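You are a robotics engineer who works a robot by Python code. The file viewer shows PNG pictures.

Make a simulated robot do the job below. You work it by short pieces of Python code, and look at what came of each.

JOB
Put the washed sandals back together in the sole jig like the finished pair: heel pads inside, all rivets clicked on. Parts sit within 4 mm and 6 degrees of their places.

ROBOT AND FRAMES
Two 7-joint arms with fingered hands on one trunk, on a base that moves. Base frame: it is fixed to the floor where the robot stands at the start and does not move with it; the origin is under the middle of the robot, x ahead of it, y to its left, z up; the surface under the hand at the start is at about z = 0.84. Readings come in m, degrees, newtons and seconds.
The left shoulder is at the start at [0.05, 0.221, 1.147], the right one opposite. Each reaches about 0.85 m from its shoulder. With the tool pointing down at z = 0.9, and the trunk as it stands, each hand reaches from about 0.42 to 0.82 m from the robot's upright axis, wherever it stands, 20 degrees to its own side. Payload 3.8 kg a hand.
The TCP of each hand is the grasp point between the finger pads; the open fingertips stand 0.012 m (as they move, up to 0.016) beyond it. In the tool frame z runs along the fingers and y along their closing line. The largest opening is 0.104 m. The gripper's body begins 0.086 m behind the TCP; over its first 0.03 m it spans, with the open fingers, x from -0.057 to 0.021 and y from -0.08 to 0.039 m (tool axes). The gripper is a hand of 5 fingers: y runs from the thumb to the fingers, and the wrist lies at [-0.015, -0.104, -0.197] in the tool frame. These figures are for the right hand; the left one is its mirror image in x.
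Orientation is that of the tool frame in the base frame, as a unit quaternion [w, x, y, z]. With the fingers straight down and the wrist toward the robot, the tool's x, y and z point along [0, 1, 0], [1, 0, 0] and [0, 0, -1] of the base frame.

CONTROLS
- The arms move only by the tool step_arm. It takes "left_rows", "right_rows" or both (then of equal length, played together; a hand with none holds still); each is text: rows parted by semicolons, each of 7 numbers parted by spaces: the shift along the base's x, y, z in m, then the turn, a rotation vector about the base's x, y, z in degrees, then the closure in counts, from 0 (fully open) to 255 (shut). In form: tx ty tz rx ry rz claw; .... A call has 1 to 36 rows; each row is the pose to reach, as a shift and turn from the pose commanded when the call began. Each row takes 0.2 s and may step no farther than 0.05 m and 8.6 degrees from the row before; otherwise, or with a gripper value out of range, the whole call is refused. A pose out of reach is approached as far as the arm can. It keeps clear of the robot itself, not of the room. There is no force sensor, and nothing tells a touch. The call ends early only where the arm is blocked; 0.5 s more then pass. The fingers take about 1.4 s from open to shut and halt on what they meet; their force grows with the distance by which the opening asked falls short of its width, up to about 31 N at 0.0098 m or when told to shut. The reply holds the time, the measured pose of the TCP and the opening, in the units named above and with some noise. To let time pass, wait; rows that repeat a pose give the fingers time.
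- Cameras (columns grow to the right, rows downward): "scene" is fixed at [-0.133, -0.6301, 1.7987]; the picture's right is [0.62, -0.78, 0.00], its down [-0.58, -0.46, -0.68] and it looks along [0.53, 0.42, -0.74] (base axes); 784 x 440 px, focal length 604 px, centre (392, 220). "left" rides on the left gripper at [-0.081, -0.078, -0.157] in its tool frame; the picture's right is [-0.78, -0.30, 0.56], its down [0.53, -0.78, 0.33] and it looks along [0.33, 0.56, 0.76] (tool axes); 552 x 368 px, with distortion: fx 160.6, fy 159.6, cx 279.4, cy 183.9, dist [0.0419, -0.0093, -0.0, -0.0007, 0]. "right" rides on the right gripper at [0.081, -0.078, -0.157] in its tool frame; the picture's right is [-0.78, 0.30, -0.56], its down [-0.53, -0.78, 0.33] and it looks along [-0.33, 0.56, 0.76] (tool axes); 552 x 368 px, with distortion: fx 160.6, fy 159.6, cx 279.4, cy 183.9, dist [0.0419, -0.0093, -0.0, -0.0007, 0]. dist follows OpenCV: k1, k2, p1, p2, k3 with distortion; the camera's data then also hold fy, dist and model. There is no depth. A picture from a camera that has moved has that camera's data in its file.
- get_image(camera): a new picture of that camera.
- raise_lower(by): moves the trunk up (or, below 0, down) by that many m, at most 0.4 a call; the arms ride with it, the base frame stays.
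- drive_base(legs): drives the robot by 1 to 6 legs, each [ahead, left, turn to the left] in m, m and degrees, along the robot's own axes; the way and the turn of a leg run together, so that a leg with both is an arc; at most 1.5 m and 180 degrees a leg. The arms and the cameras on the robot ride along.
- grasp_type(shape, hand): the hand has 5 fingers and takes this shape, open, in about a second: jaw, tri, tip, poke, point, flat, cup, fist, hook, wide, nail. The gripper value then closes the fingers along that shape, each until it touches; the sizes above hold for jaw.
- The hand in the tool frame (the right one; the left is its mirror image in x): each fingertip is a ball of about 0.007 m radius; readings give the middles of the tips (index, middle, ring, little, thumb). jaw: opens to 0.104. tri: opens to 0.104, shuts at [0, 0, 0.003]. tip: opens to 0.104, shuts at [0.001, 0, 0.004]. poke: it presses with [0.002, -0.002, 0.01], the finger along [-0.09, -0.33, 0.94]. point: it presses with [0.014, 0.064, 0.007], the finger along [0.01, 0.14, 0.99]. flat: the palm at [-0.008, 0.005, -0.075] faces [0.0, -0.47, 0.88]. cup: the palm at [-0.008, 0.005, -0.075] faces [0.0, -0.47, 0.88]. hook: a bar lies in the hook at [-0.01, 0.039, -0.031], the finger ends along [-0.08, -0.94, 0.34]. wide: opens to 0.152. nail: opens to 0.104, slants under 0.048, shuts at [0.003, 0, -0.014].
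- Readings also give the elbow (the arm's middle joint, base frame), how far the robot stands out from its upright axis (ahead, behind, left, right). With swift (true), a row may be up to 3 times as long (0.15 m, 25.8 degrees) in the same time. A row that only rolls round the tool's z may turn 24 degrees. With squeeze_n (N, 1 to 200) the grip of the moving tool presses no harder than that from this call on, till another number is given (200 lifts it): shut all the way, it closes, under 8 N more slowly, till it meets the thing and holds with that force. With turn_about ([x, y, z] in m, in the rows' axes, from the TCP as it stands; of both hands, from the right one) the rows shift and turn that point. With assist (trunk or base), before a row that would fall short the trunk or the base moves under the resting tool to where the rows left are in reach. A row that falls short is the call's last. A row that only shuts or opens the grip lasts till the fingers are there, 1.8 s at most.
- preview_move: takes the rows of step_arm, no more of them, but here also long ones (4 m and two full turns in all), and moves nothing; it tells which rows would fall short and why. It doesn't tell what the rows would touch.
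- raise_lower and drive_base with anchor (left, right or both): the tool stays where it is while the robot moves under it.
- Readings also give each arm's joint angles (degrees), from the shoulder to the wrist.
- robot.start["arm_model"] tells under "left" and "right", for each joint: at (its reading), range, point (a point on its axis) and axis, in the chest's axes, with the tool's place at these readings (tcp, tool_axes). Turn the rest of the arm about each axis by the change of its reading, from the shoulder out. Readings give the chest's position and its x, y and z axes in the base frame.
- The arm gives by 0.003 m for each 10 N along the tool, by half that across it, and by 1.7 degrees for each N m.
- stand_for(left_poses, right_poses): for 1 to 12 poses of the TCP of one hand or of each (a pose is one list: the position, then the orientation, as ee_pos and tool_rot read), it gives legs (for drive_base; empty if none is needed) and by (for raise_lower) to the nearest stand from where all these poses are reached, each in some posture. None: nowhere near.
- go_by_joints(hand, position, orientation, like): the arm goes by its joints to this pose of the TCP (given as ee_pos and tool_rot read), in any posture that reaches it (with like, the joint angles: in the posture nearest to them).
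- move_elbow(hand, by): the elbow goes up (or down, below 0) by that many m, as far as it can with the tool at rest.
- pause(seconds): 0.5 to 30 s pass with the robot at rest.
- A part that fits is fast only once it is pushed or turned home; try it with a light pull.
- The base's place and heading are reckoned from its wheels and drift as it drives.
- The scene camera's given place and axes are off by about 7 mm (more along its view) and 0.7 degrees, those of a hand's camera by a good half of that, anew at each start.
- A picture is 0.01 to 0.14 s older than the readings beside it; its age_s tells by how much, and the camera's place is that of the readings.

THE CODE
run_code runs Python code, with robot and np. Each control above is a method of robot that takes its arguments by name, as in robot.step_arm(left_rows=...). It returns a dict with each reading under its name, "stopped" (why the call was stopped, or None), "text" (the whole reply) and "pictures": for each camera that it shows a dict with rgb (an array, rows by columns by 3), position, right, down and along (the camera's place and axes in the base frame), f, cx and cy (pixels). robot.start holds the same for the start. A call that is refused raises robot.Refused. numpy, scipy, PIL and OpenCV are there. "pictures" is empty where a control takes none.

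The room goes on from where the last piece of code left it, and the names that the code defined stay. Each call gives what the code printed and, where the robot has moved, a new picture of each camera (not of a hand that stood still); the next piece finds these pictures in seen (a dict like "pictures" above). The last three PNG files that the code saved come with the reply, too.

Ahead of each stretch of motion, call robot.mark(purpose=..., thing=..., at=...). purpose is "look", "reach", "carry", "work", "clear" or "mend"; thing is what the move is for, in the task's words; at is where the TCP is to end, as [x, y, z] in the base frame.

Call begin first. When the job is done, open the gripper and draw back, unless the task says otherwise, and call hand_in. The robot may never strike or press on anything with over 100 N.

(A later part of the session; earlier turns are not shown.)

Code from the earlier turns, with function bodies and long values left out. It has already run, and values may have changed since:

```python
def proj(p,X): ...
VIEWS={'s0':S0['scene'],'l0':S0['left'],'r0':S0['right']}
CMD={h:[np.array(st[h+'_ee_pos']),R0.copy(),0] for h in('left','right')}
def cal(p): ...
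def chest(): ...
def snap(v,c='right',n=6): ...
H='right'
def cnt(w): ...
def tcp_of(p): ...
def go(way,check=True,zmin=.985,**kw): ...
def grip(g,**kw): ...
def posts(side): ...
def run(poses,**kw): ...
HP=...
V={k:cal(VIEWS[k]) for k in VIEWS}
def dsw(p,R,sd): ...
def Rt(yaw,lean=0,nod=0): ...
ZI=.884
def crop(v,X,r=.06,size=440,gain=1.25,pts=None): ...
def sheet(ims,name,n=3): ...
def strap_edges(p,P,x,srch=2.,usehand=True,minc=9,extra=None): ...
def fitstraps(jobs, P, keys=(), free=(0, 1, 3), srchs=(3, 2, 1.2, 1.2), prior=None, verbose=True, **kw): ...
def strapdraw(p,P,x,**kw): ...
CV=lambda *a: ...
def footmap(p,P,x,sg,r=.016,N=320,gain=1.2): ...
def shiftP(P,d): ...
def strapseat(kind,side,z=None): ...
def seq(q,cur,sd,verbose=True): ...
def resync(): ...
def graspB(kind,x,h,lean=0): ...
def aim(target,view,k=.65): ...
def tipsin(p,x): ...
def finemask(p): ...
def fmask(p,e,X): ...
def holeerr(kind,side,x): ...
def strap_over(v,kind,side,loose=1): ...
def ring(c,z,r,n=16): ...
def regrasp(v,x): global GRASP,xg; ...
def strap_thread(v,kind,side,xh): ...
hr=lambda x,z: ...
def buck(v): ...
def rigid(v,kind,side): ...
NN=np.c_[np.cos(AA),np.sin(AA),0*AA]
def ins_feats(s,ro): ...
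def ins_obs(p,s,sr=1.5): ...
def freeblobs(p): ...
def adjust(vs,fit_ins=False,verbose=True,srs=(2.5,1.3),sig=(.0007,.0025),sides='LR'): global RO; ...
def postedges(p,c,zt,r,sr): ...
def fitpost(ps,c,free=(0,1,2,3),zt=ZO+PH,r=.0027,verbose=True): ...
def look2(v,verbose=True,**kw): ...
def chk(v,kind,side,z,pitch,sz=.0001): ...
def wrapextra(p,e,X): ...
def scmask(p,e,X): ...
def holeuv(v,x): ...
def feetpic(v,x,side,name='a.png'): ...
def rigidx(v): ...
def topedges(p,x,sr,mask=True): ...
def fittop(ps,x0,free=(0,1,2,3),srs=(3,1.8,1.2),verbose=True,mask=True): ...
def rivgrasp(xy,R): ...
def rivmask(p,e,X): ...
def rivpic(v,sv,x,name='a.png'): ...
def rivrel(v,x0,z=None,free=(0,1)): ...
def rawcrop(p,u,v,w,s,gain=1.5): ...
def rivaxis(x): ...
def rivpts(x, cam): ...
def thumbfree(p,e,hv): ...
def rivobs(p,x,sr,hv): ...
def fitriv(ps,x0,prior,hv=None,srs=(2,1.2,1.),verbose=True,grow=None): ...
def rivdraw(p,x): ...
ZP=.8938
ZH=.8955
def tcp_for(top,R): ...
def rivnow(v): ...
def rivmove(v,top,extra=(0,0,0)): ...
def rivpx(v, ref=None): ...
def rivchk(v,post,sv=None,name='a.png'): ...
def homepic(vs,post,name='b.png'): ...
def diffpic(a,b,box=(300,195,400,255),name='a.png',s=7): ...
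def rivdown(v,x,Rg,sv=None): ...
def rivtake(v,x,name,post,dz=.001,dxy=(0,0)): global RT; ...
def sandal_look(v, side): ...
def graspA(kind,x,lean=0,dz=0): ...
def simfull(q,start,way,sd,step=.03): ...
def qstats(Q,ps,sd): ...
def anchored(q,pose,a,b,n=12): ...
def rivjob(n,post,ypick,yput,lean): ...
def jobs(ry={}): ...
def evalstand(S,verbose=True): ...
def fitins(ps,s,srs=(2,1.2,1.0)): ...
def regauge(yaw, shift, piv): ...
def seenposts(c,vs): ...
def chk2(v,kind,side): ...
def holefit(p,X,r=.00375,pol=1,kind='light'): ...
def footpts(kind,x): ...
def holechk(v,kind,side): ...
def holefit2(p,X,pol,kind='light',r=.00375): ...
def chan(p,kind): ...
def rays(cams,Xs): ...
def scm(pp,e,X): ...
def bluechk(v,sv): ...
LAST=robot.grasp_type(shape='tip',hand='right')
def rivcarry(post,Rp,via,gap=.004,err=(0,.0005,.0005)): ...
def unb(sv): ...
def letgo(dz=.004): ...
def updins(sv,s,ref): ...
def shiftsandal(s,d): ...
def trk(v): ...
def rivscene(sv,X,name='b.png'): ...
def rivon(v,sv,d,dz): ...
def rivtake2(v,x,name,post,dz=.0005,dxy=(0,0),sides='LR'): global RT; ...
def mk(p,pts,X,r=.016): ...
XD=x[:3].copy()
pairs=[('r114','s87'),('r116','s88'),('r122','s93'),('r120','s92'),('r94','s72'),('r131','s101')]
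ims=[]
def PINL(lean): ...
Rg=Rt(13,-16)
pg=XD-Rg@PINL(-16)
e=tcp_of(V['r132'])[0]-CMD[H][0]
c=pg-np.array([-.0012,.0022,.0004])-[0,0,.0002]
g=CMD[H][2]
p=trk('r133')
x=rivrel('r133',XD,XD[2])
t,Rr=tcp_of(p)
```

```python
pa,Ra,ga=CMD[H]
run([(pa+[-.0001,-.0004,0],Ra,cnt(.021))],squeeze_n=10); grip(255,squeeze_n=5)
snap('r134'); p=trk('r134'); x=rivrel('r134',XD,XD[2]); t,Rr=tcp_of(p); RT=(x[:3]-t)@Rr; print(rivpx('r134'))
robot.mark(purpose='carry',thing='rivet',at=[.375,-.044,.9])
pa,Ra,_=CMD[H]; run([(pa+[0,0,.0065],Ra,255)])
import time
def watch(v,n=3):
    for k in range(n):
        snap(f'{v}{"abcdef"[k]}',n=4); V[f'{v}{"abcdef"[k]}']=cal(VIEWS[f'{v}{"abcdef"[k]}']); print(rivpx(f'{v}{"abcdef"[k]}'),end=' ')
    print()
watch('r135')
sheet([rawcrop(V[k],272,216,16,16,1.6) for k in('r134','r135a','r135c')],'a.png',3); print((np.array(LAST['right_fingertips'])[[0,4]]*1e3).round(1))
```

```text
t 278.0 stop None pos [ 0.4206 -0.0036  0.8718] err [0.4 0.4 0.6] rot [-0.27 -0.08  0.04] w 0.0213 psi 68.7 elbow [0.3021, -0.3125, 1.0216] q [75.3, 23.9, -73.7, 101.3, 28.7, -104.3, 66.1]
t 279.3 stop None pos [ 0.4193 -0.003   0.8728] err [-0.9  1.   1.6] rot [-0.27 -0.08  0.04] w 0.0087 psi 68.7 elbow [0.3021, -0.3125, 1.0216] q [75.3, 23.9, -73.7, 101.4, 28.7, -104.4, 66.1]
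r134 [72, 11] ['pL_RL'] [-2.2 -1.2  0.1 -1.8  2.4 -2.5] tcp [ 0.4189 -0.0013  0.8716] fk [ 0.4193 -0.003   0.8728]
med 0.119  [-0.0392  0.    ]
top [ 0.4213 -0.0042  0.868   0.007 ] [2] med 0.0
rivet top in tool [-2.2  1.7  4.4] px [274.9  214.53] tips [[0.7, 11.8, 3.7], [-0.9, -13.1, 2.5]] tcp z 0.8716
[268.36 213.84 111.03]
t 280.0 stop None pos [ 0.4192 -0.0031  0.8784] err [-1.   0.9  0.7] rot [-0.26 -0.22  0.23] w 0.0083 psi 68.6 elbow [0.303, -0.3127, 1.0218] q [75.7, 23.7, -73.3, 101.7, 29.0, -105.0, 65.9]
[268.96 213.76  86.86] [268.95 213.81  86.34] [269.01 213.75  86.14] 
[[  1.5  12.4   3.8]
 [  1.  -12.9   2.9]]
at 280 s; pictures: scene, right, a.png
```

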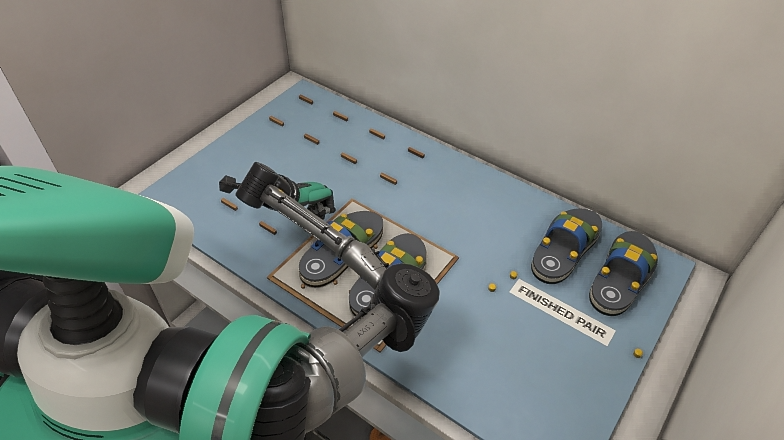

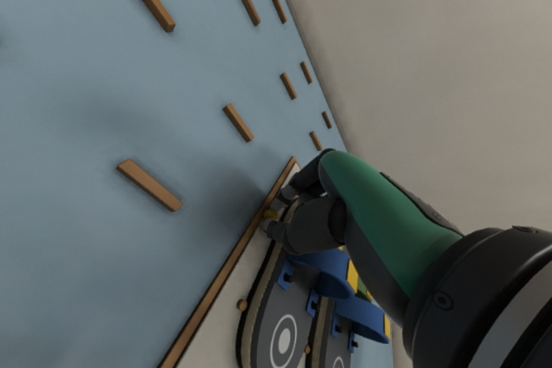

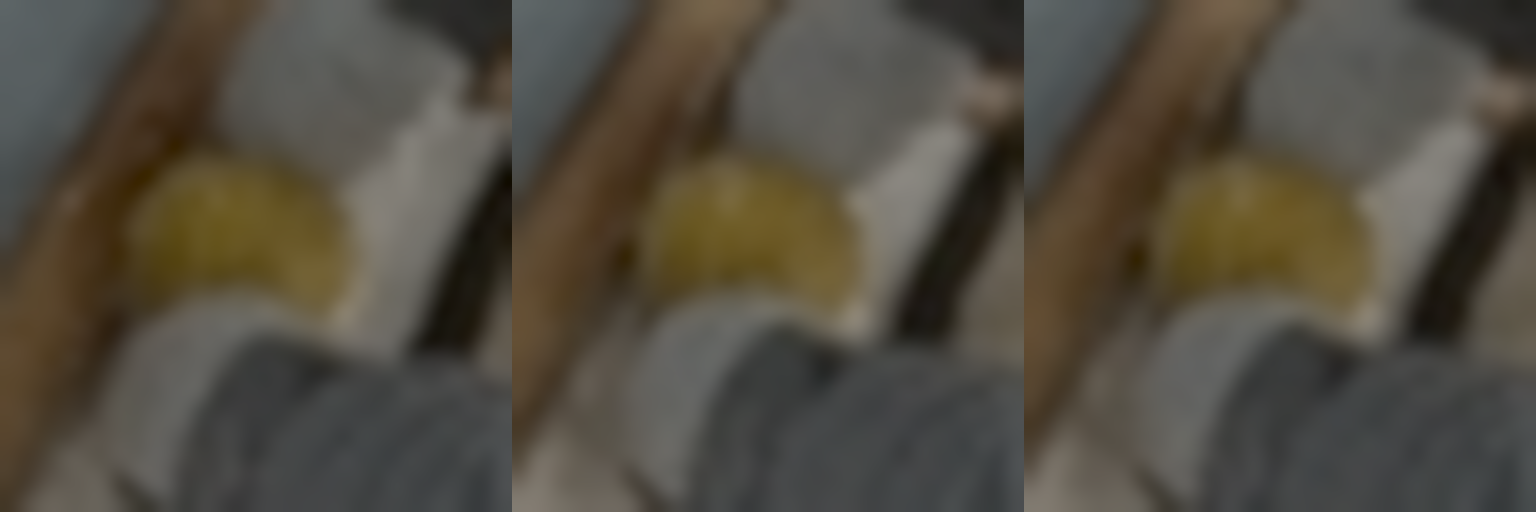

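```python
RT=np.array([-.0012,-.0005,.0041]); post=np.array([.3749,-.0436]); Rp=Rt(84,-16)
pw=tcp_for([post[0]-.002,post[1],ZP+.009+.005],Rp)-[-.001,.0012,0]; pa,Ra,_=CMD[H]
way=[(pa+[-.003,.002,.025],Ra,255,.015),(np.array([.385,-.001,.925]),Rt(35,-16),255,.025),(np.array([.367,-.025,.925]),Rt(68,-16),255,.025),(pw+[-.003,0,.005],Rp,255,.015),(pw,Rp,255,.006)]
Q,ps=simfull(LAST['right_joint angles'],(pa,Ra),way,chest()); print(qstats(Q,ps,chest()))
r=go(way)
X=rivchk('r136',post,'s102'); x1=rivrel('r136',X,X[2]); print(((x1[:3]-X)*1e3).round(1))
p=V['r136']; fitpost([p],post,free=(0,1),zt=ZP,r=.003); fitpost([p],posts('L')[3],free=(0,1),zt=ZP,r=.003)
sheet([rawcrop(p,275,212,45,9,1.7)],'b.png',1)
```

```text
{'m': np.float64(8.884789919641292), 'j': np.int64(6), 'ez': np.float64(1.0279113682646293), 'ew': np.float64(0.2546174989318455), 'ww': np.float64(0.4325017183961804), 'dmax': np.float64(0.43751648322975767), 'dmin': np.float64(0.33852544257790657), 'q': array([ 73.,  55., -66., 124.,  63., -63.,  -1.])}
t 283.2 stop None pos [ 0.3711 -0.0422  0.9106] err [-0.6  1.9 -0.8] rot [ 0.19  0.1  -0.23] w 0.0083 psi 75.6 elbow [0.2742, -0.4652, 1.0536] q [73.3, 54.7, -66.1, 124.4, 62.8, -63.1, 0.0]
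r136 rigid top - post [-2.2  0.1 11.4] px [270.42 214.18  75.54] w 0.0083 tips [[1.5, 12.4, 3.8], [1.0, -12.9, 2.9]]
top [ 0.3708 -0.0448  0.9069  0.007 ] [13] med 0.15
rivet top in tool [ 0.5 -2.   3.6] px [272.31 216.28] tips [[1.5, 12.4, 3.8], [1.0, -12.9, 2.9]] tcp z 0.9105
[-1.9 -1.3  0. ]
post [ 0.3749 -0.0436  0.8938  0.003 ] d [0. 0.] [0] med 0.0
post [ 0.3755 -0.102   0.8938  0.003 ] d [-1.   0.2] [12] med 0.08
at 283 s; pictures: scene, right, a.png, b.png
```

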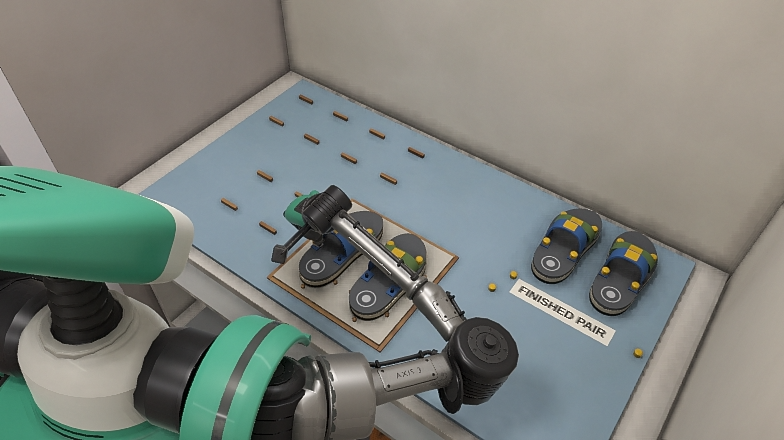

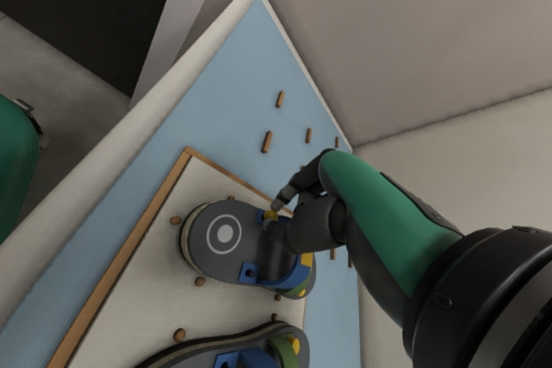

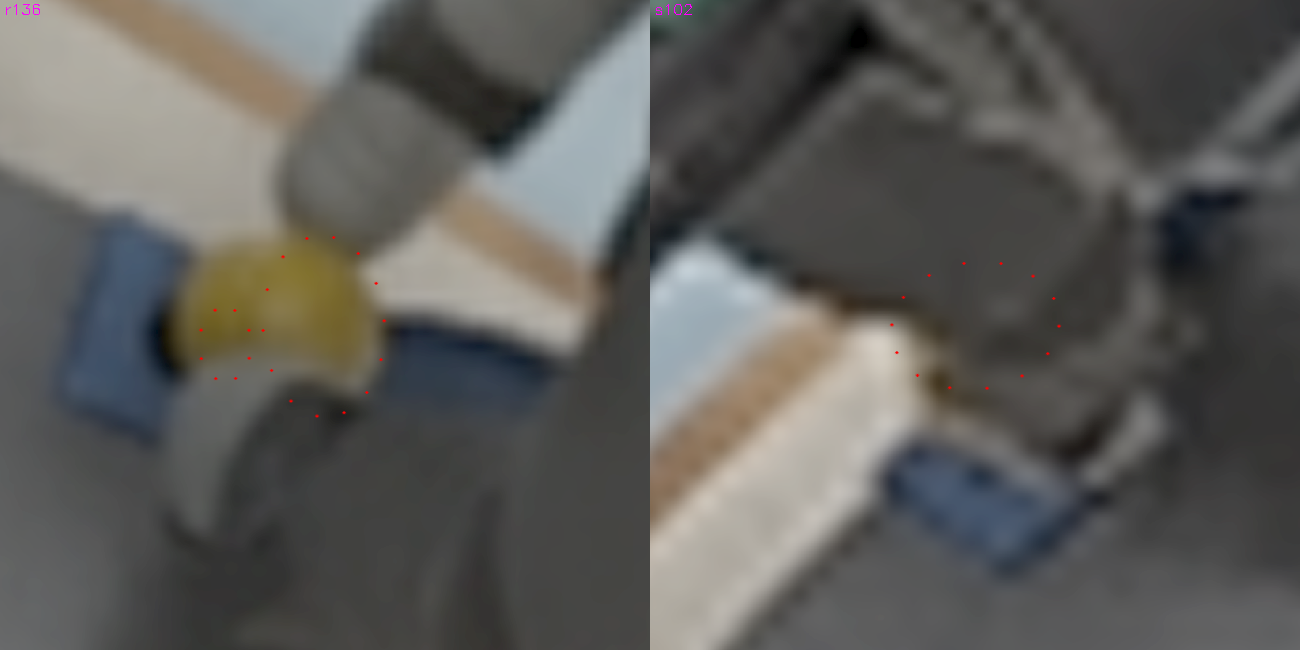

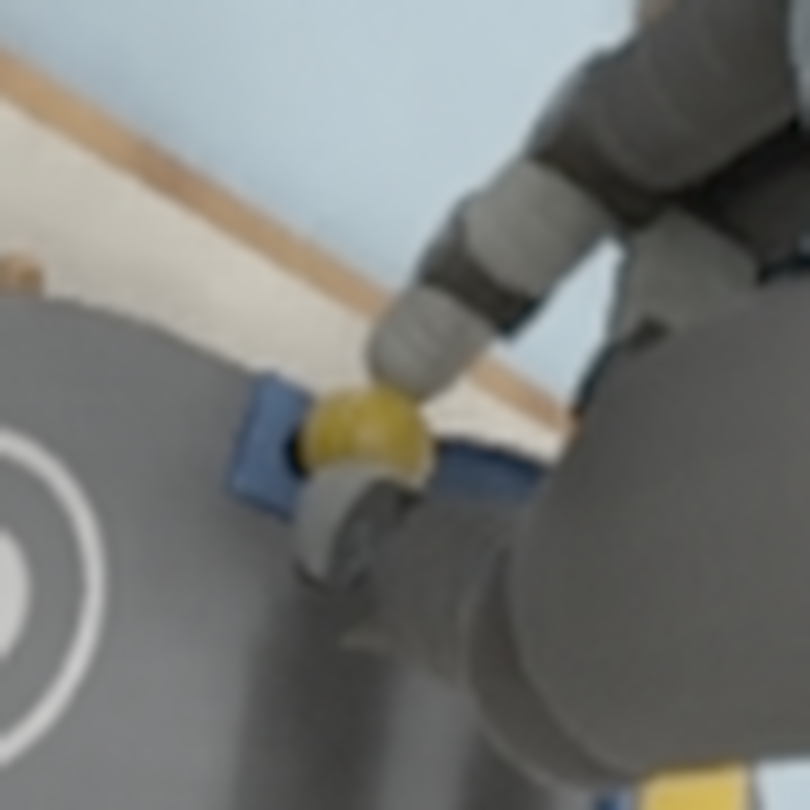

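```python
def rivsil(v,X,s=26):
    p=V[v]; U=proj(p,np.vstack([X+NN*.007,X-[0,0,.009]+NN*.007])); print(v,'model extents',U.min(0).round(1),U.max(0).round(1),'top',proj(p,X).round(2))
    return crop(p,X-[0,0,.004],r=.014,size=520,gain=1.7,pts=U[::2])
X132=np.r_[.4193,-.0032,.868]
t,Rr=tcp_of(V['r133'])
ims=[rivsil('r132',X132),rivsil('r133',t+Rr@RT),rivsil('r135c',rivnow('r135c')),rivsil('r136',rivnow('r136')),rivsil('r128',np.array([.6298,-.108,.8596])),rivsil('r129u',tcp_of(V['r129u'])[0]+tcp_of(V['r129u'])[1]@[.0015,-.0004,.0041])]
sheet(ims,'a.png',3)
p=V['r136']; c=posts('L')[3]; sheet([crop(p,np.r_[c[:2],.89],r=.016,size=600,gain=1.9,pts=proj(p,np.vstack([ring(c[:2]+[-.0003,.0001],ZP,.003,12),ring(c[:2]+[-.0003,.0001],ZI+.002,.003,12)]))),crop(V['r130'],np.r_[post,.89],r=.016,size=600,gain=1.9,pts=proj(V['r130'],np.vstack([ring(post,ZP,.003,12),ring(post,ZI+.002,.003,12)])))],'b.png',2)
```

```text
r132 model extents [253.3 209.5] [267.  221.7] top [262.82 215.47]
r133 model extents [263.5 209.5] [277.9 222.5] top [273.71 215.86]
r135c model extents [263.5 209.5] [277.9 222.5] top [273.71 215.86]
r136 model extents [263.5 209.5] [277.9 222.5] top [273.71 215.86]
r128 model extents [251.3 207.5] [264.8 219.5] top [261.06 213.48]
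r129u model extents [261.4 208.2] [275.4 221.1] top [271.81 214.65]
at 283 s; pictures: a.png, b.png
```

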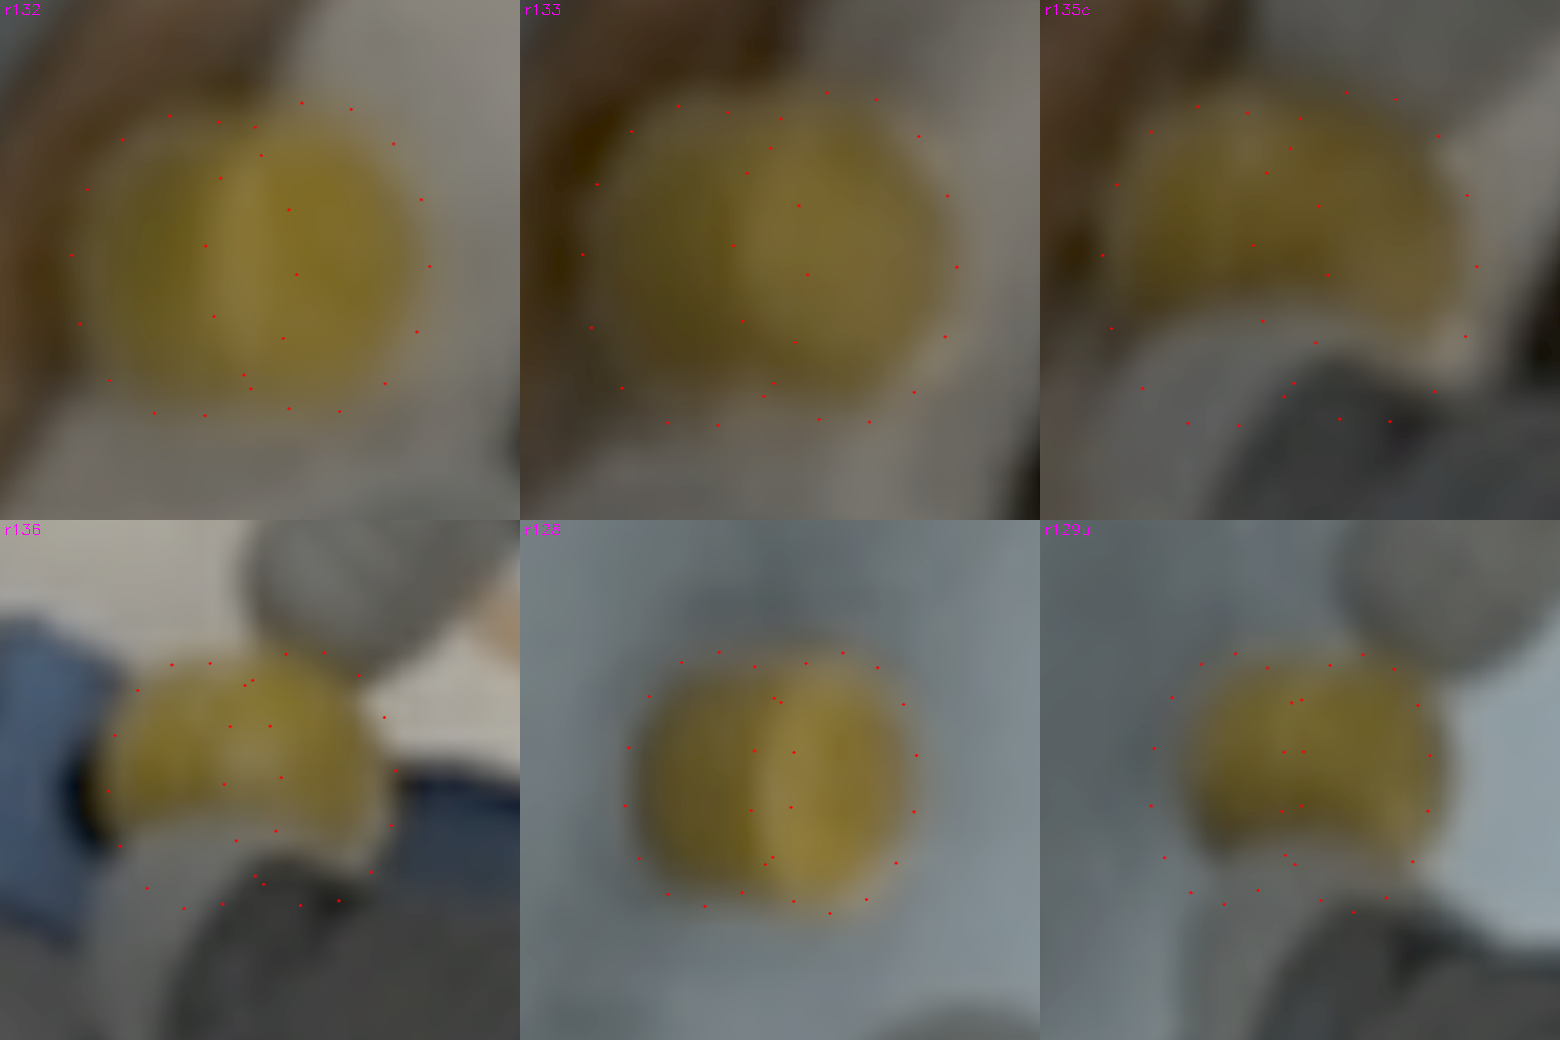

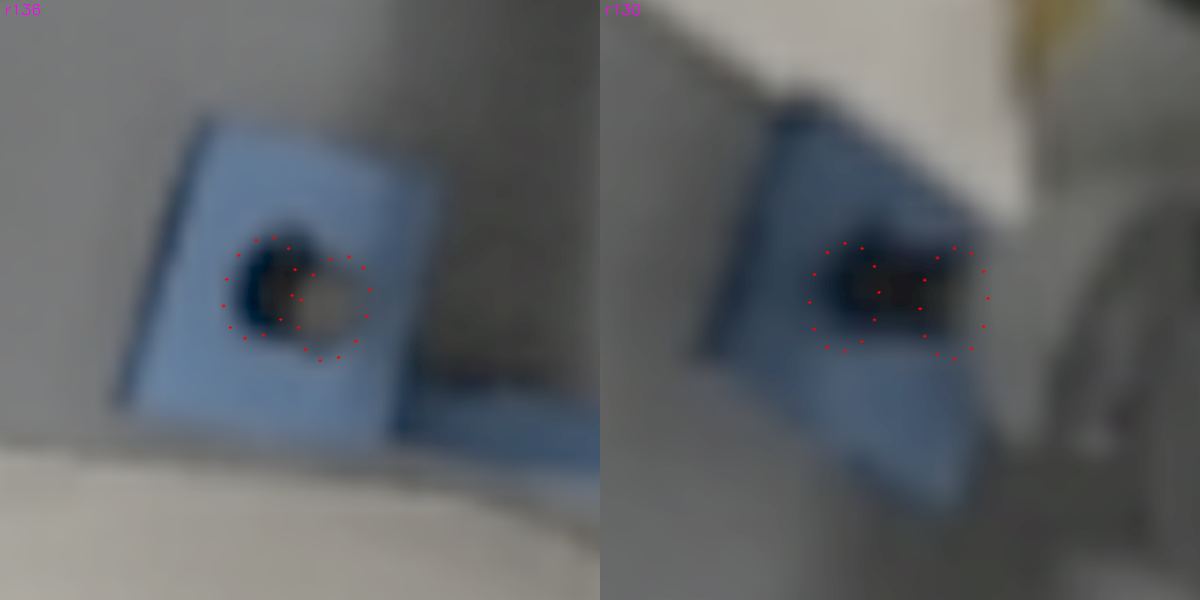

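```python
post=np.array([.3748,-.0432]); RT=RT+[.0003,0,0]
robot.mark(purpose='work',thing='rivet',at=[*np.round(post,3),.899])
pw=rivmove('r136',[*post,ZP+.009+.0012]); pa,Ra,_=CMD[H]
r=run([(np.r_[pw[:2],pa[2]-.001],Ra,255),(pw,Ra,255)])
def rivchk2(v):
    p=look2(v,verbose=False); X=rivnow(v); print(v,'rigid top - post',((X-np.r_[post[:2],ZH])*1e3).round(1),'px',rivpx(v),'w',LAST['right_grip_width'],'tips',(p['tips'][[0,4]]*1e3).round(1).tolist(),'tcp',tcp_of(p)[0].round(4))
    U=proj(p,np.vstack([X+NN*.007,X-[0,0,.009]+NN*.007]))[::2]
    sheet([crop(p,X-[0,0,.004],r=.022,size=700,gain=1.8,pts=np.vstack([U,proj(p,ring(post,ZI+.002,.003,8))])),rawcrop(p,272,216,22,16,1.7)],'a.png',2); return X
X=rivchk2('r137')
```

```text
t 284.3 stop None pos [ 0.3756 -0.0431  0.9076] err [ 1.6  0.7 -1. ] rot [ 0.2  -0.01 -0.34] w 0.0083 psi 75.6 elbow [0.272, -0.4632, 1.0523] q [73.1, 54.7, -66.1, 123.9, 62.7, -62.8, -0.5]
r137 rigid top - post [ 0.7 -0.2  9. ] px [270.7  214.09  76.14] w 0.0083 tips [[1.5, 12.4, 3.8], [1.0, -12.9, 2.9]] tcp [ 0.3735 -0.0426  0.9082]
Traceback (most recent call last):
  File "code240", line 9, in <module>
    X=rivchk2('r137')
  File "code240", line 8, in rivchk2
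    sheet([crop(p,X-[0,0,.004],r=.022,size=700,gain=1.8,pts=np.vstack([U,proj(p,ring(post,ZI+.002,.003,8))])),rawcrop(p,272,216,22,16,1.7)],'a.png',2); return X
    ~~~~~^^^^^^^^^^^^^^^^^^^^^^^^^^^^^^^^^^^^^^^^^^^^^^^^^^^^^^^^^^^^^^^^^^^^^^^^^^^^^^^^^^^^^^^^^^^^^^^^^^^^^^^^^^^^^^^^^^^^^^^^^^^^^^^^^^^^^^^^^^^^^
  File "code108", line 16, in sheet
    Image.fromarray(np.vstack([np.hstack(ims[i:i+n]) for i in range(0,len(ims),n)])).save(name)
                               ~~~~~~~~~^^^^^^^^^^^^
ValueError: all the input array dimensions except for the concatenation axis must match exactly, but along dimension 0, the array at index 0 has size 700 and the array at index 1 has size 704
at 284 s; pictures: scene, right
```

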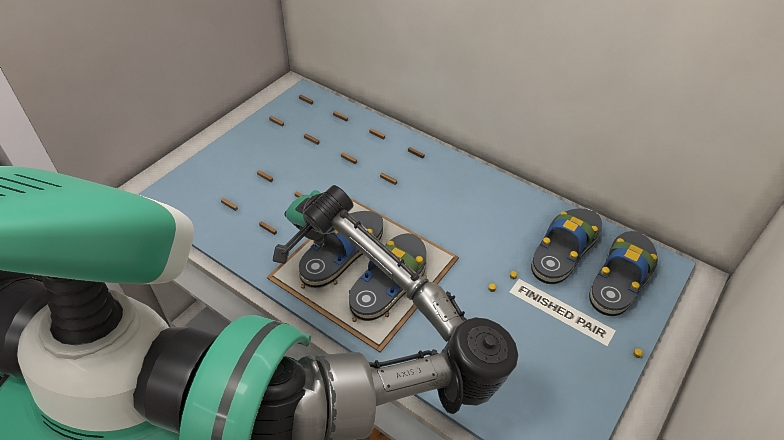

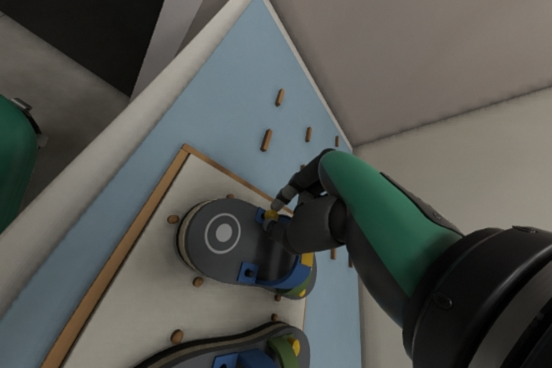

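```python
def rivchk2(v,ref=None):
    p=look2(v,verbose=False); X=rivnow(v); print(v,'rigid top - post',((X-np.r_[post[:2],ZH])*1e3).round(1),'px',rivpx(v),'w',LAST['right_grip_width'],'tips',(p['tips'][[0,4]]*1e3).round(1).tolist(),'tcp',tcp_of(p)[0].round(4))
    U=proj(p,np.vstack([X+NN*.007,X-[0,0,.009]+NN*.007]))[::2]
    ims=[crop(p,X-[0,0,.004],r=.022,size=528,gain=1.8,pts=np.vstack([U,proj(p,ring(post,ZI+.002,.003,8))])),rawcrop(p,272,216,22,12,1.7)]
    if ref: ims.append(rawcrop(V[ref],272,216,22,12,1.7))
    sheet(ims,'a.png',len(ims)); return X
pa,Ra,_=CMD[H]; d=np.array([-.0005,.0001,0])
r=run([(pa+d+[0,0,-.0015],Ra,255),(pa+d+[0,0,-.005],Ra,255)])
X=rivchk2('r138','r137')
```

```text
t 285.0 stop None pos [ 0.3728 -0.0442  0.9036] err [-0.7 -0.5  0. ] rot [ 0.3   0.1  -0.21] w 0.0082 psi 75.7 elbow [0.2705, -0.4669, 1.0478] q [72.4, 55.0, -66.5, 124.1, 62.0, -62.1, -0.4]
r138 rigid top - post [-0.8 -1.3  3.5] px [271.06 213.87  73.77] w 0.0082 tips [[1.5, 12.4, 3.8], [0.1, -11.8, 3.2]] tcp [ 0.3721 -0.0438  0.9026]
at 285 s; pictures: scene, right, a.png
```

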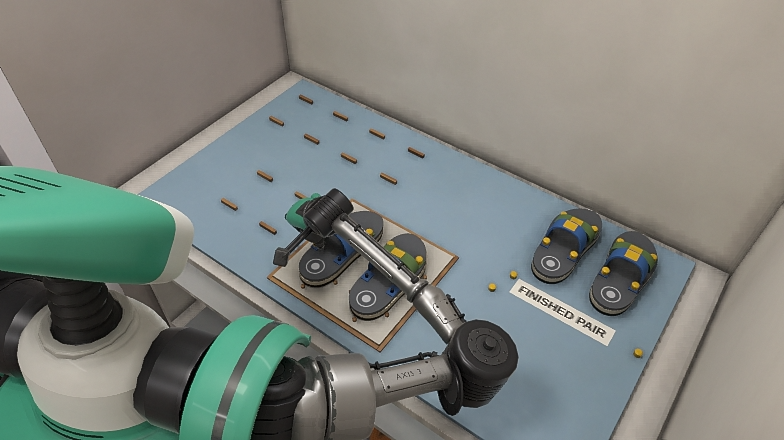

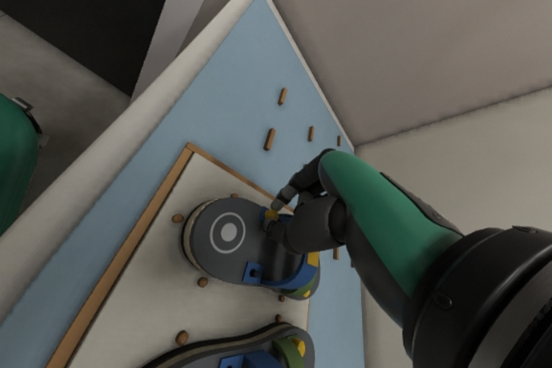

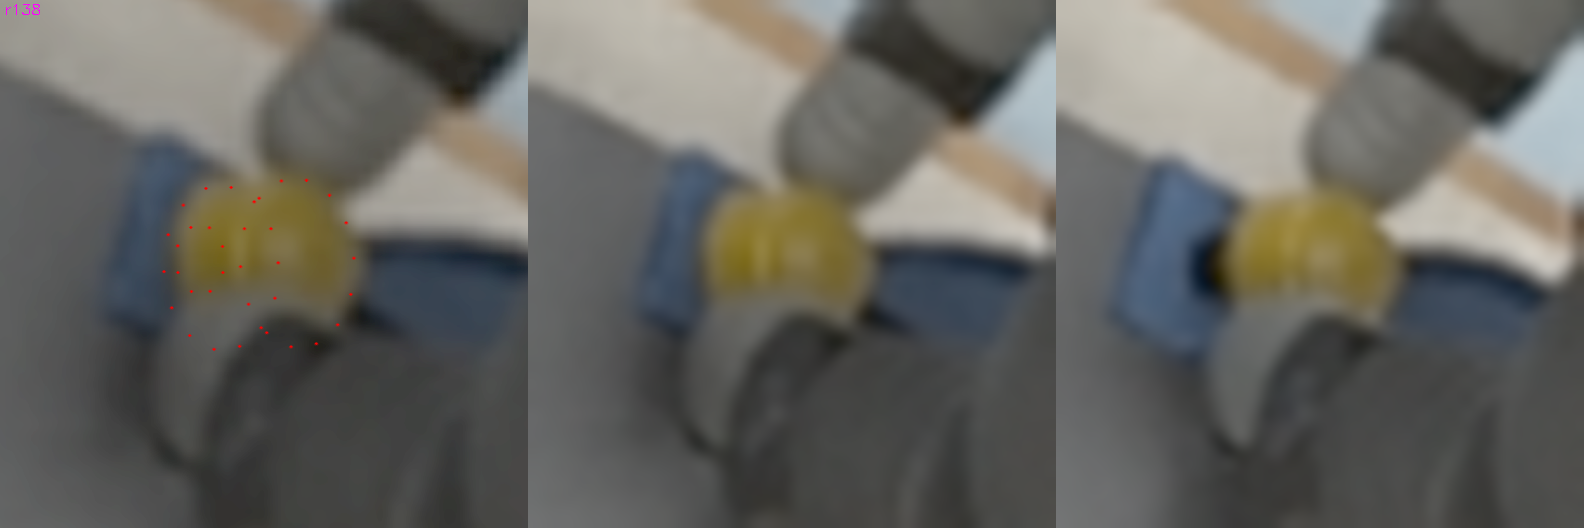

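```python
pa,Ra,_=CMD[H]; d=np.array([.0005,.0008,0])
r=run([(pa+d+[0,0,-.001],Ra,255),(pa+d+[0,0,-.003],Ra,255),(pa+d+[0,0,-.006],Ra,255),(pa+d+[0,0,-.0088],Ra,255)],squeeze_n=15)
X=rivchk2('r139','r138'); V['s103']=cal(snap('s103','scene',10))
```

```text
t 286.4 stop None pos [ 0.3721 -0.042   0.8999] err [-1.9  0.9  5.1] rot [ 0.22 -0.48  0.13] w 0.0088 psi 75.6 elbow [0.2704, -0.4661, 1.0512] q [71.8, 54.7, -66.8, 124.0, 61.0, -61.6, -0.7]
r139 rigid top - post [-1.8 -0.1 -1.4] px [278.69 214.64   2.03] w 0.0088 tips [[2.3, 4.8, 1.8], [-0.2, -7.8, 1.1]] tcp [ 0.371  -0.0426  0.8978]
at 286 s; pictures: scene, right, a.png
```

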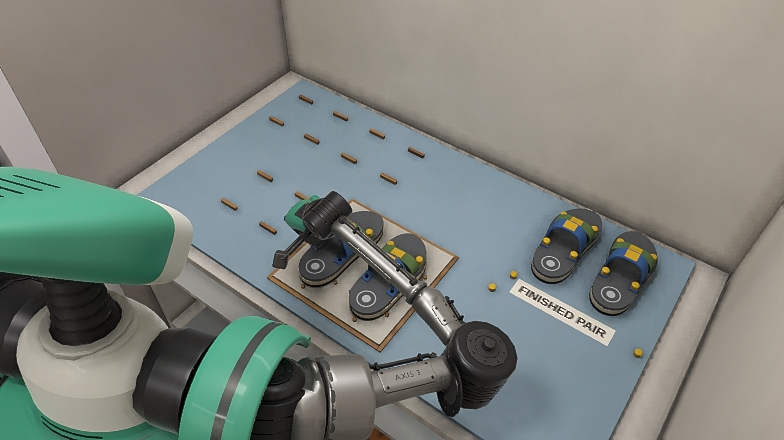

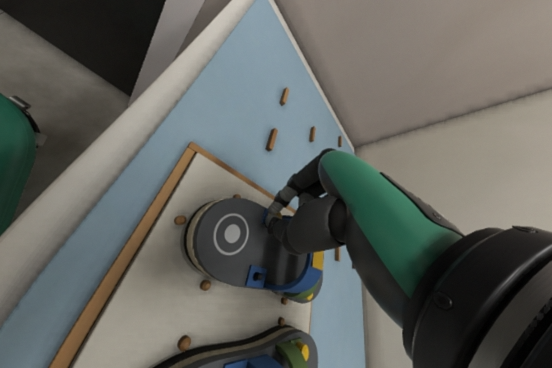

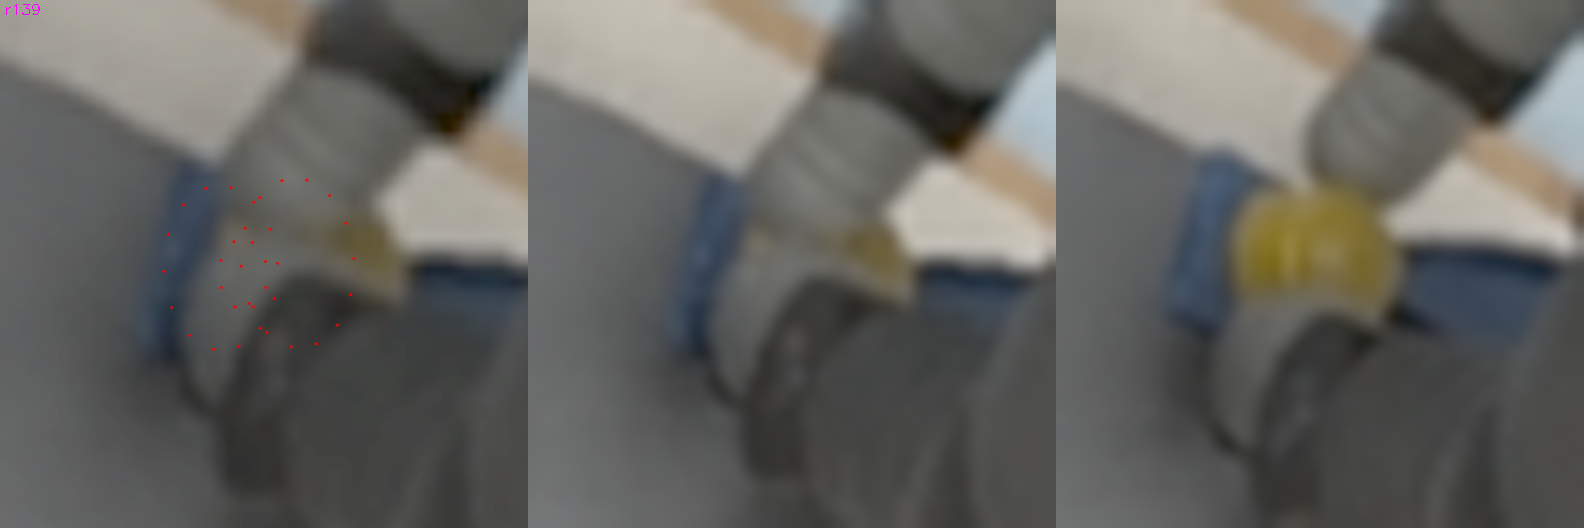

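```python
pa,Ra,_=CMD[H]
r=run([(pa+[0,0,.004],Ra,255),(pa+[.0005,0,.0065],Ra,cnt(.012)),(pa+[.0008,0,.0065],Ra,cnt(.023))],squeeze_n=10)
p=look2('r140',verbose=False); t,Rr=tcp_of(p); print(t.round(4),(p['tips'][[0,4]]*1e3).round(1).tolist())
Xh=np.r_[post,ZH+.0008]; xx=fittop([p],np.r_[Xh,.007],free=(0,1),mask=rivmask); print(((xx[:3]-Xh)*1e3).round(1),'in tool',((Xh-t)@Rr*1e3).round(1))
U=proj(p,np.vstack([Xh+NN*.007,Xh-[0,0,.009]+NN*.007]))[::2]
sheet([crop(p,Xh-[0,0,.004],r=.022,size=704,gain=1.8,pts=U),rawcrop(p,272,216,22,16,1.7)],'a.png',2)
```

```text
t 288.0 stop None pos [ 0.3753 -0.0419  0.8999] err [ 0.5  1.  -1.4] rot [-0.23 -0.1   0.18] w 0.0237 psi 75.5 elbow [0.2735, -0.4636, 1.0488] q [72.3, 54.5, -66.6, 123.6, 61.8, -62.3, -1.1]
[ 0.3738 -0.0436  0.8992] [[1.1, 19.3, 3.9], [-0.5, -19.8, 2.9]]
top [ 0.3761 -0.0429  0.8963  0.007 ] [19] med 0.1
[1.3 0.3 0. ] in tool [-0.   0.5  3. ]
at 288 s; pictures: scene, right, a.png
```

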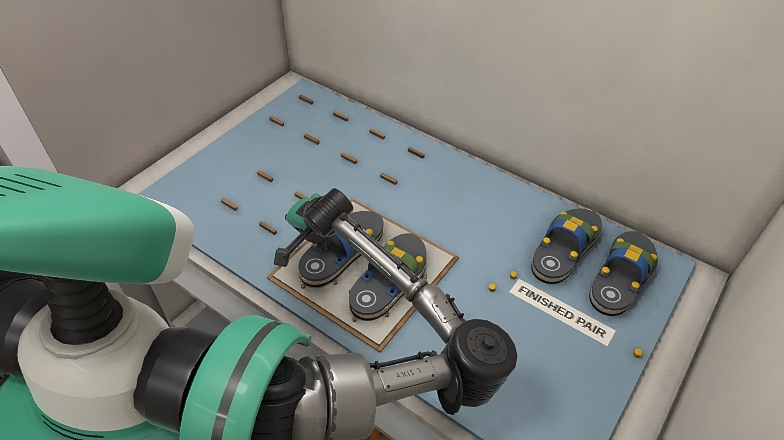

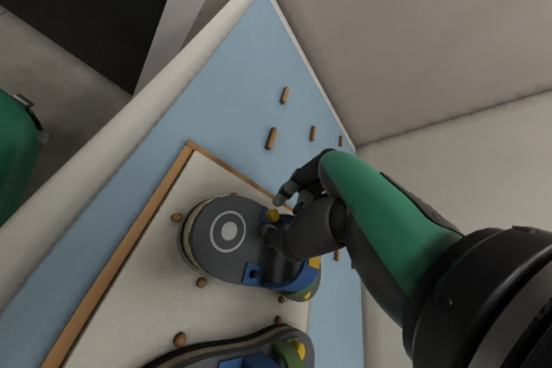

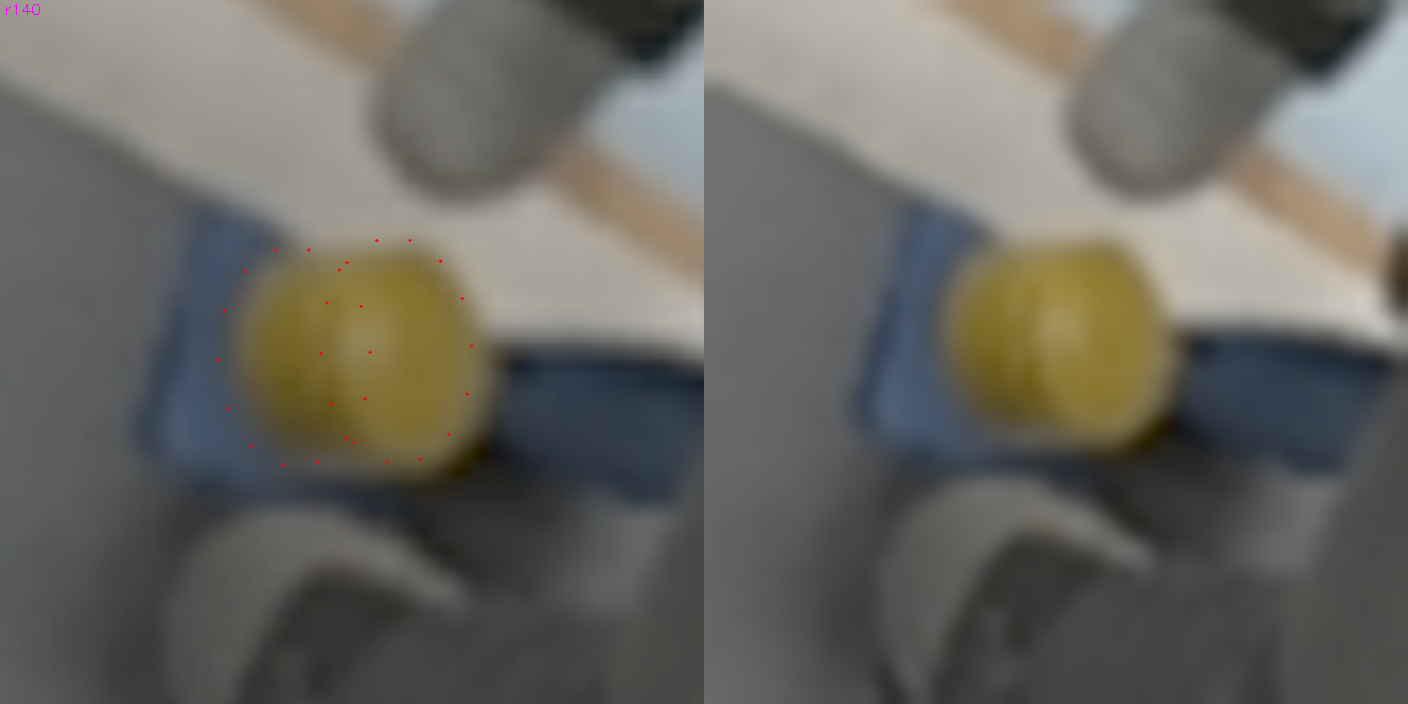

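```python
V['s104']=cal(snap('s104','scene',10))
pa,Ra,_=CMD[H]
run([(pa+[.0003,0,0],Ra,cnt(.02))]); grip(255,squeeze_n=4)
snap('r141'); V['r141']=cal(VIEWS['r141'])
pa,Ra,_=CMD[H]; r=run([(pa+[0,0,.0035],Ra,255)])
X=rivchk2('r142','r141'); V['s105']=cal(snap('s105','scene',10)); diffpic('s104','s105',box=(285,195,395,295),name='b.png',s=7)
```

```text
t 288.4 stop None pos [ 0.3751 -0.0419  0.8999] err [-0.   1.  -1.4] rot [-0.23 -0.1   0.18] w 0.0226 psi 75.5 elbow [0.2735, -0.4636, 1.0488] q [72.3, 54.5, -66.6, 123.6, 61.8, -62.3, -1.1]
t 289.7 stop None pos [ 0.3752 -0.0419  0.8999] err [ 0.1  1.  -1.4] rot [-0.23 -0.1   0.18] w 0.0116 psi 75.5 elbow [0.2735, -0.4636, 1.0488] q [72.3, 54.5, -66.6, 123.6, 61.8, -62.3, -1.1]
t 290.2 stop None pos [ 0.376  -0.0429  0.9029] err [ 0.9  0.  -1.9] rot [-0.23 -0.1   0.18] w 0.0088 psi 75.6 elbow [0.2689, -0.4669, 1.0503] q [72.5, 54.7, -66.4, 123.6, 62.3, -62.5, -1.3]
r142 rigid top - post [ 1.5 -1.9  2.1] px [271.98 213.25  88.68] w 0.0088 tips [[1.3, 11.7, 3.5], [0.0, -11.2, 3.3]] tcp [ 0.3743 -0.0444  0.9013]
at 290 s; pictures: scene, right, a.png, b.png
```

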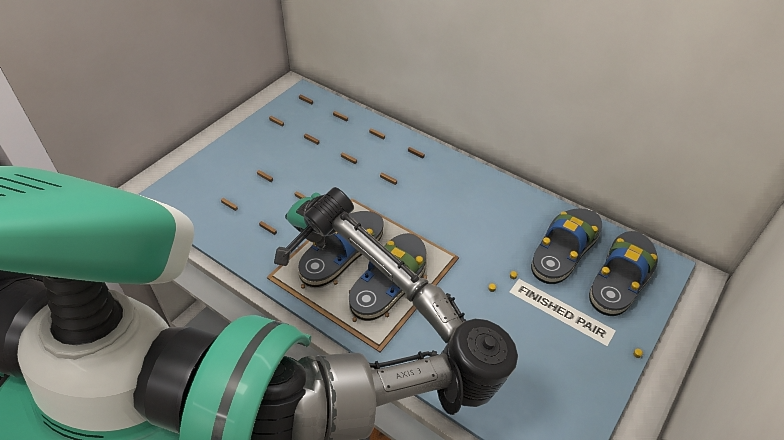

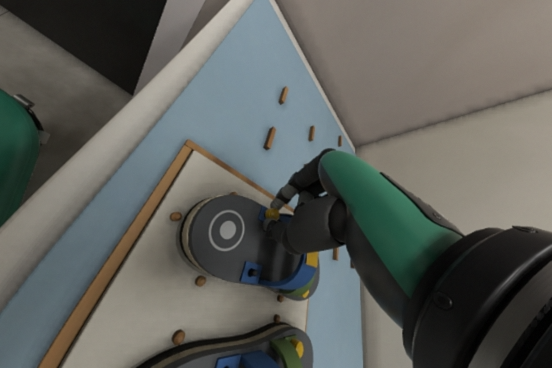

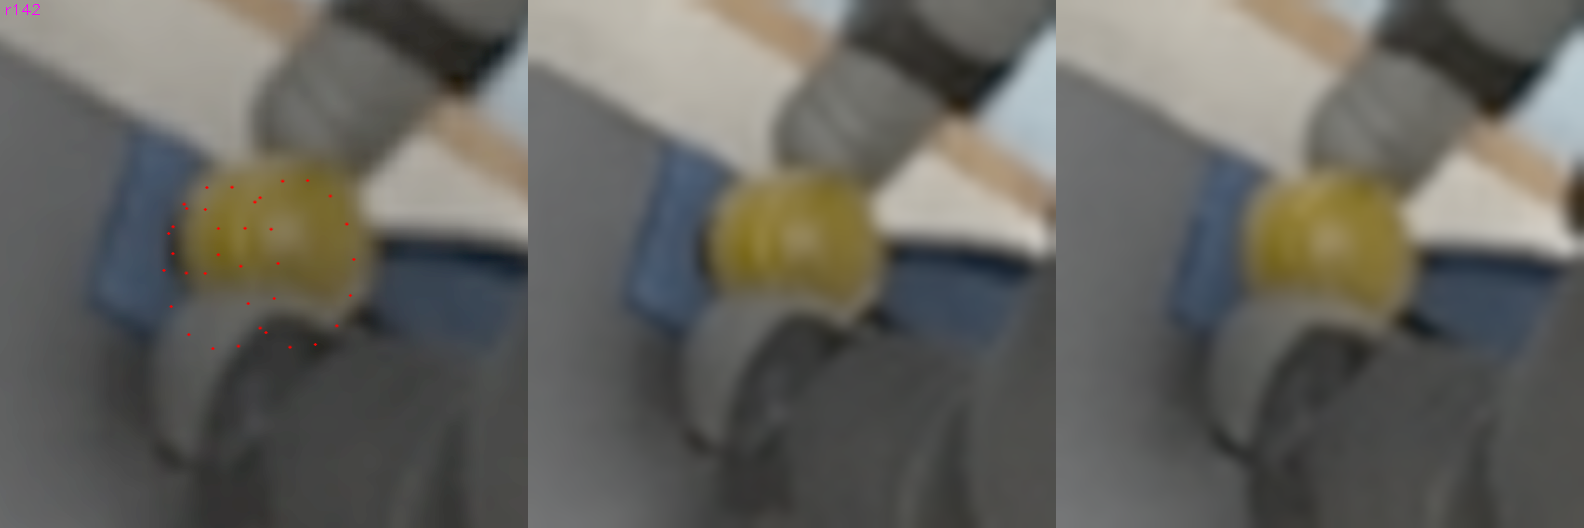

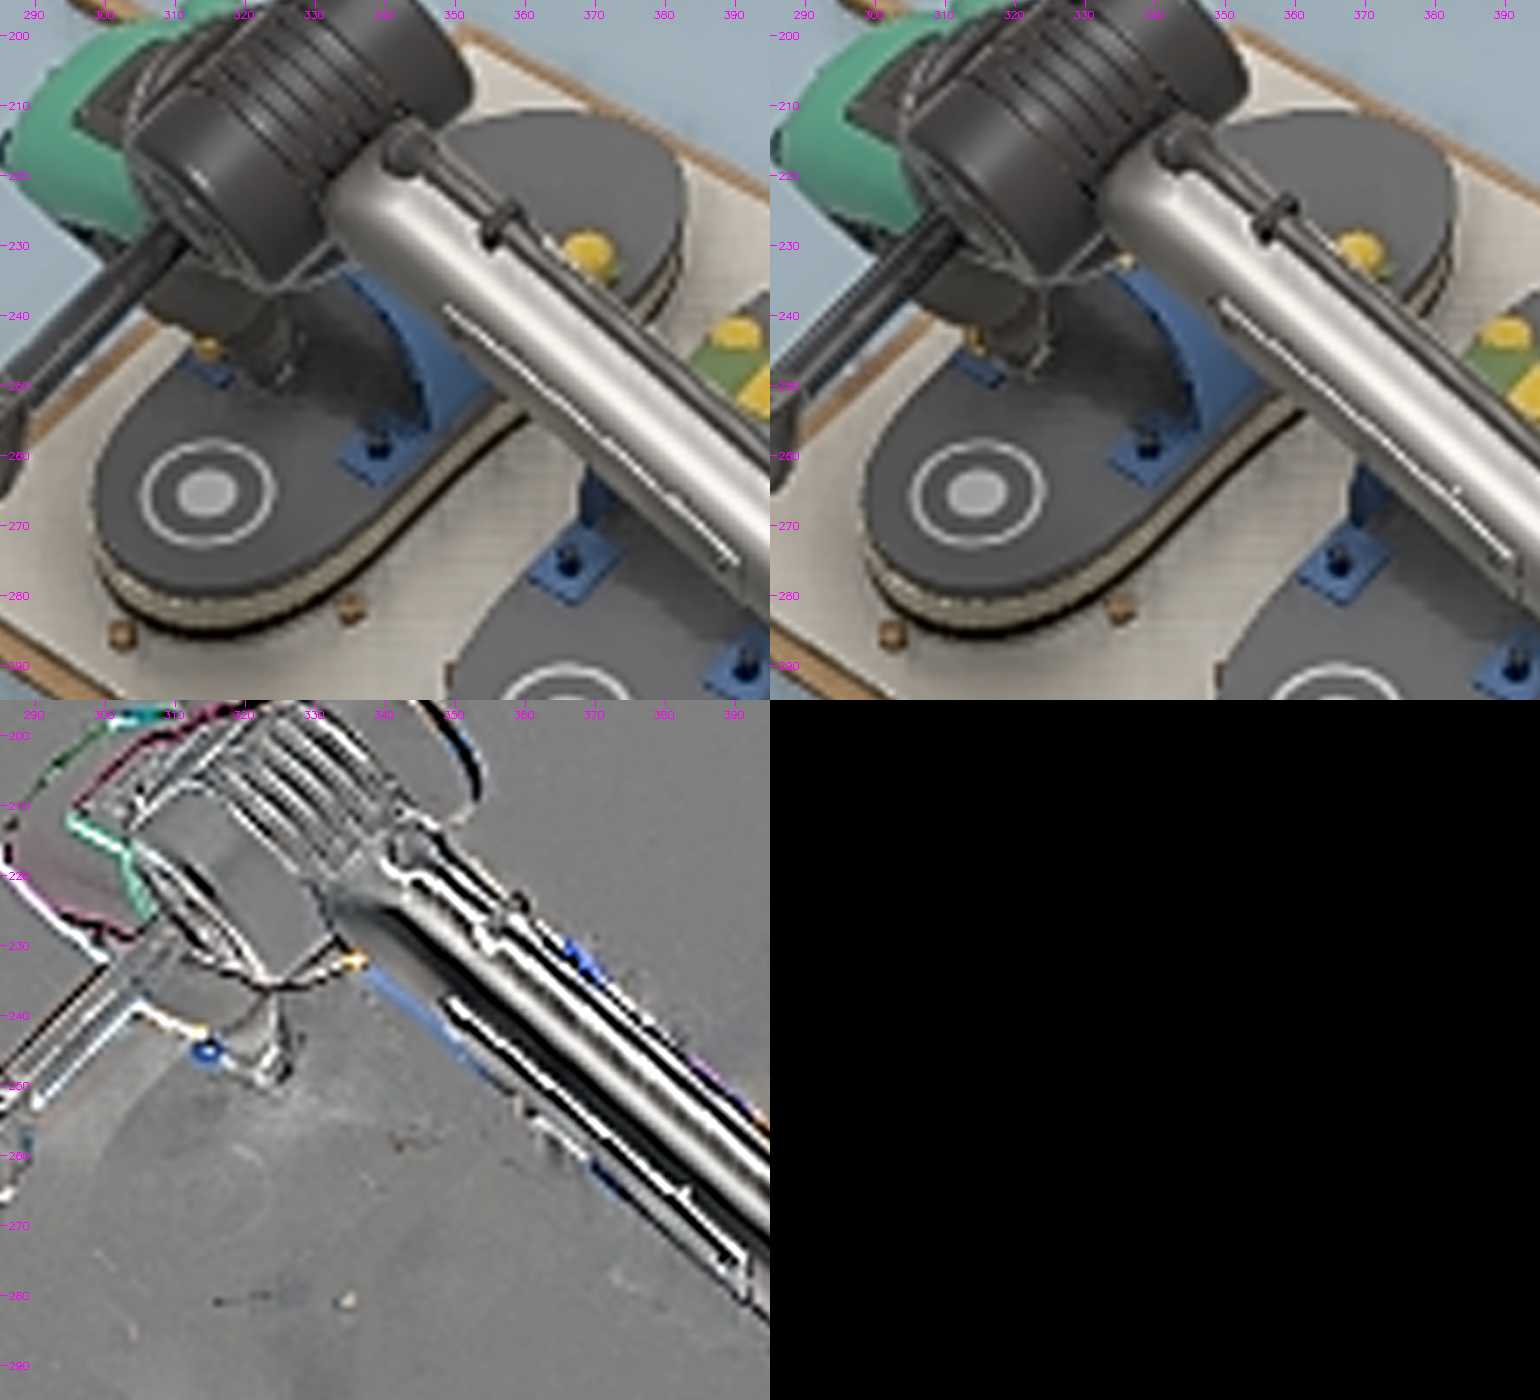

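```python
robot.mark(purpose='mend',thing='rivet',at=[*np.round(post,3),.898])
RT=np.array([-.0008,.0003,.0018]); print(((rivnow('r142')-np.r_[post,ZH])*1e3).round(1))
pa,Ra,_=CMD[H]; r=run([(pa+[-.0005,.0005,.0025],Ra,255),(pa+[-.0006,.0006,.005],Ra,255)],squeeze_n=6)
X=rivchk2('r143','r142')
```

```text
[ 0.8 -1.   4.3]
t 291.0 stop None pos [ 0.3738 -0.042   0.9077] err [-0.7  0.3 -2.1] rot [-0.23 -0.1   0.18] w 0.011 psi 75.4 elbow [0.2734, -0.4634, 1.0522] q [73.0, 54.4, -66.0, 123.7, 62.7, -63.2, -1.1]
r143 rigid top - post [-0.3  0.1  9.6] px [272.56 213.17  91.5 ] w 0.011 tips [[1.3, 11.7, 3.5], [0.0, -11.2, 3.3]] tcp [ 0.3732 -0.0432  0.9066]
at 291 s; pictures: scene, right, a.png
```

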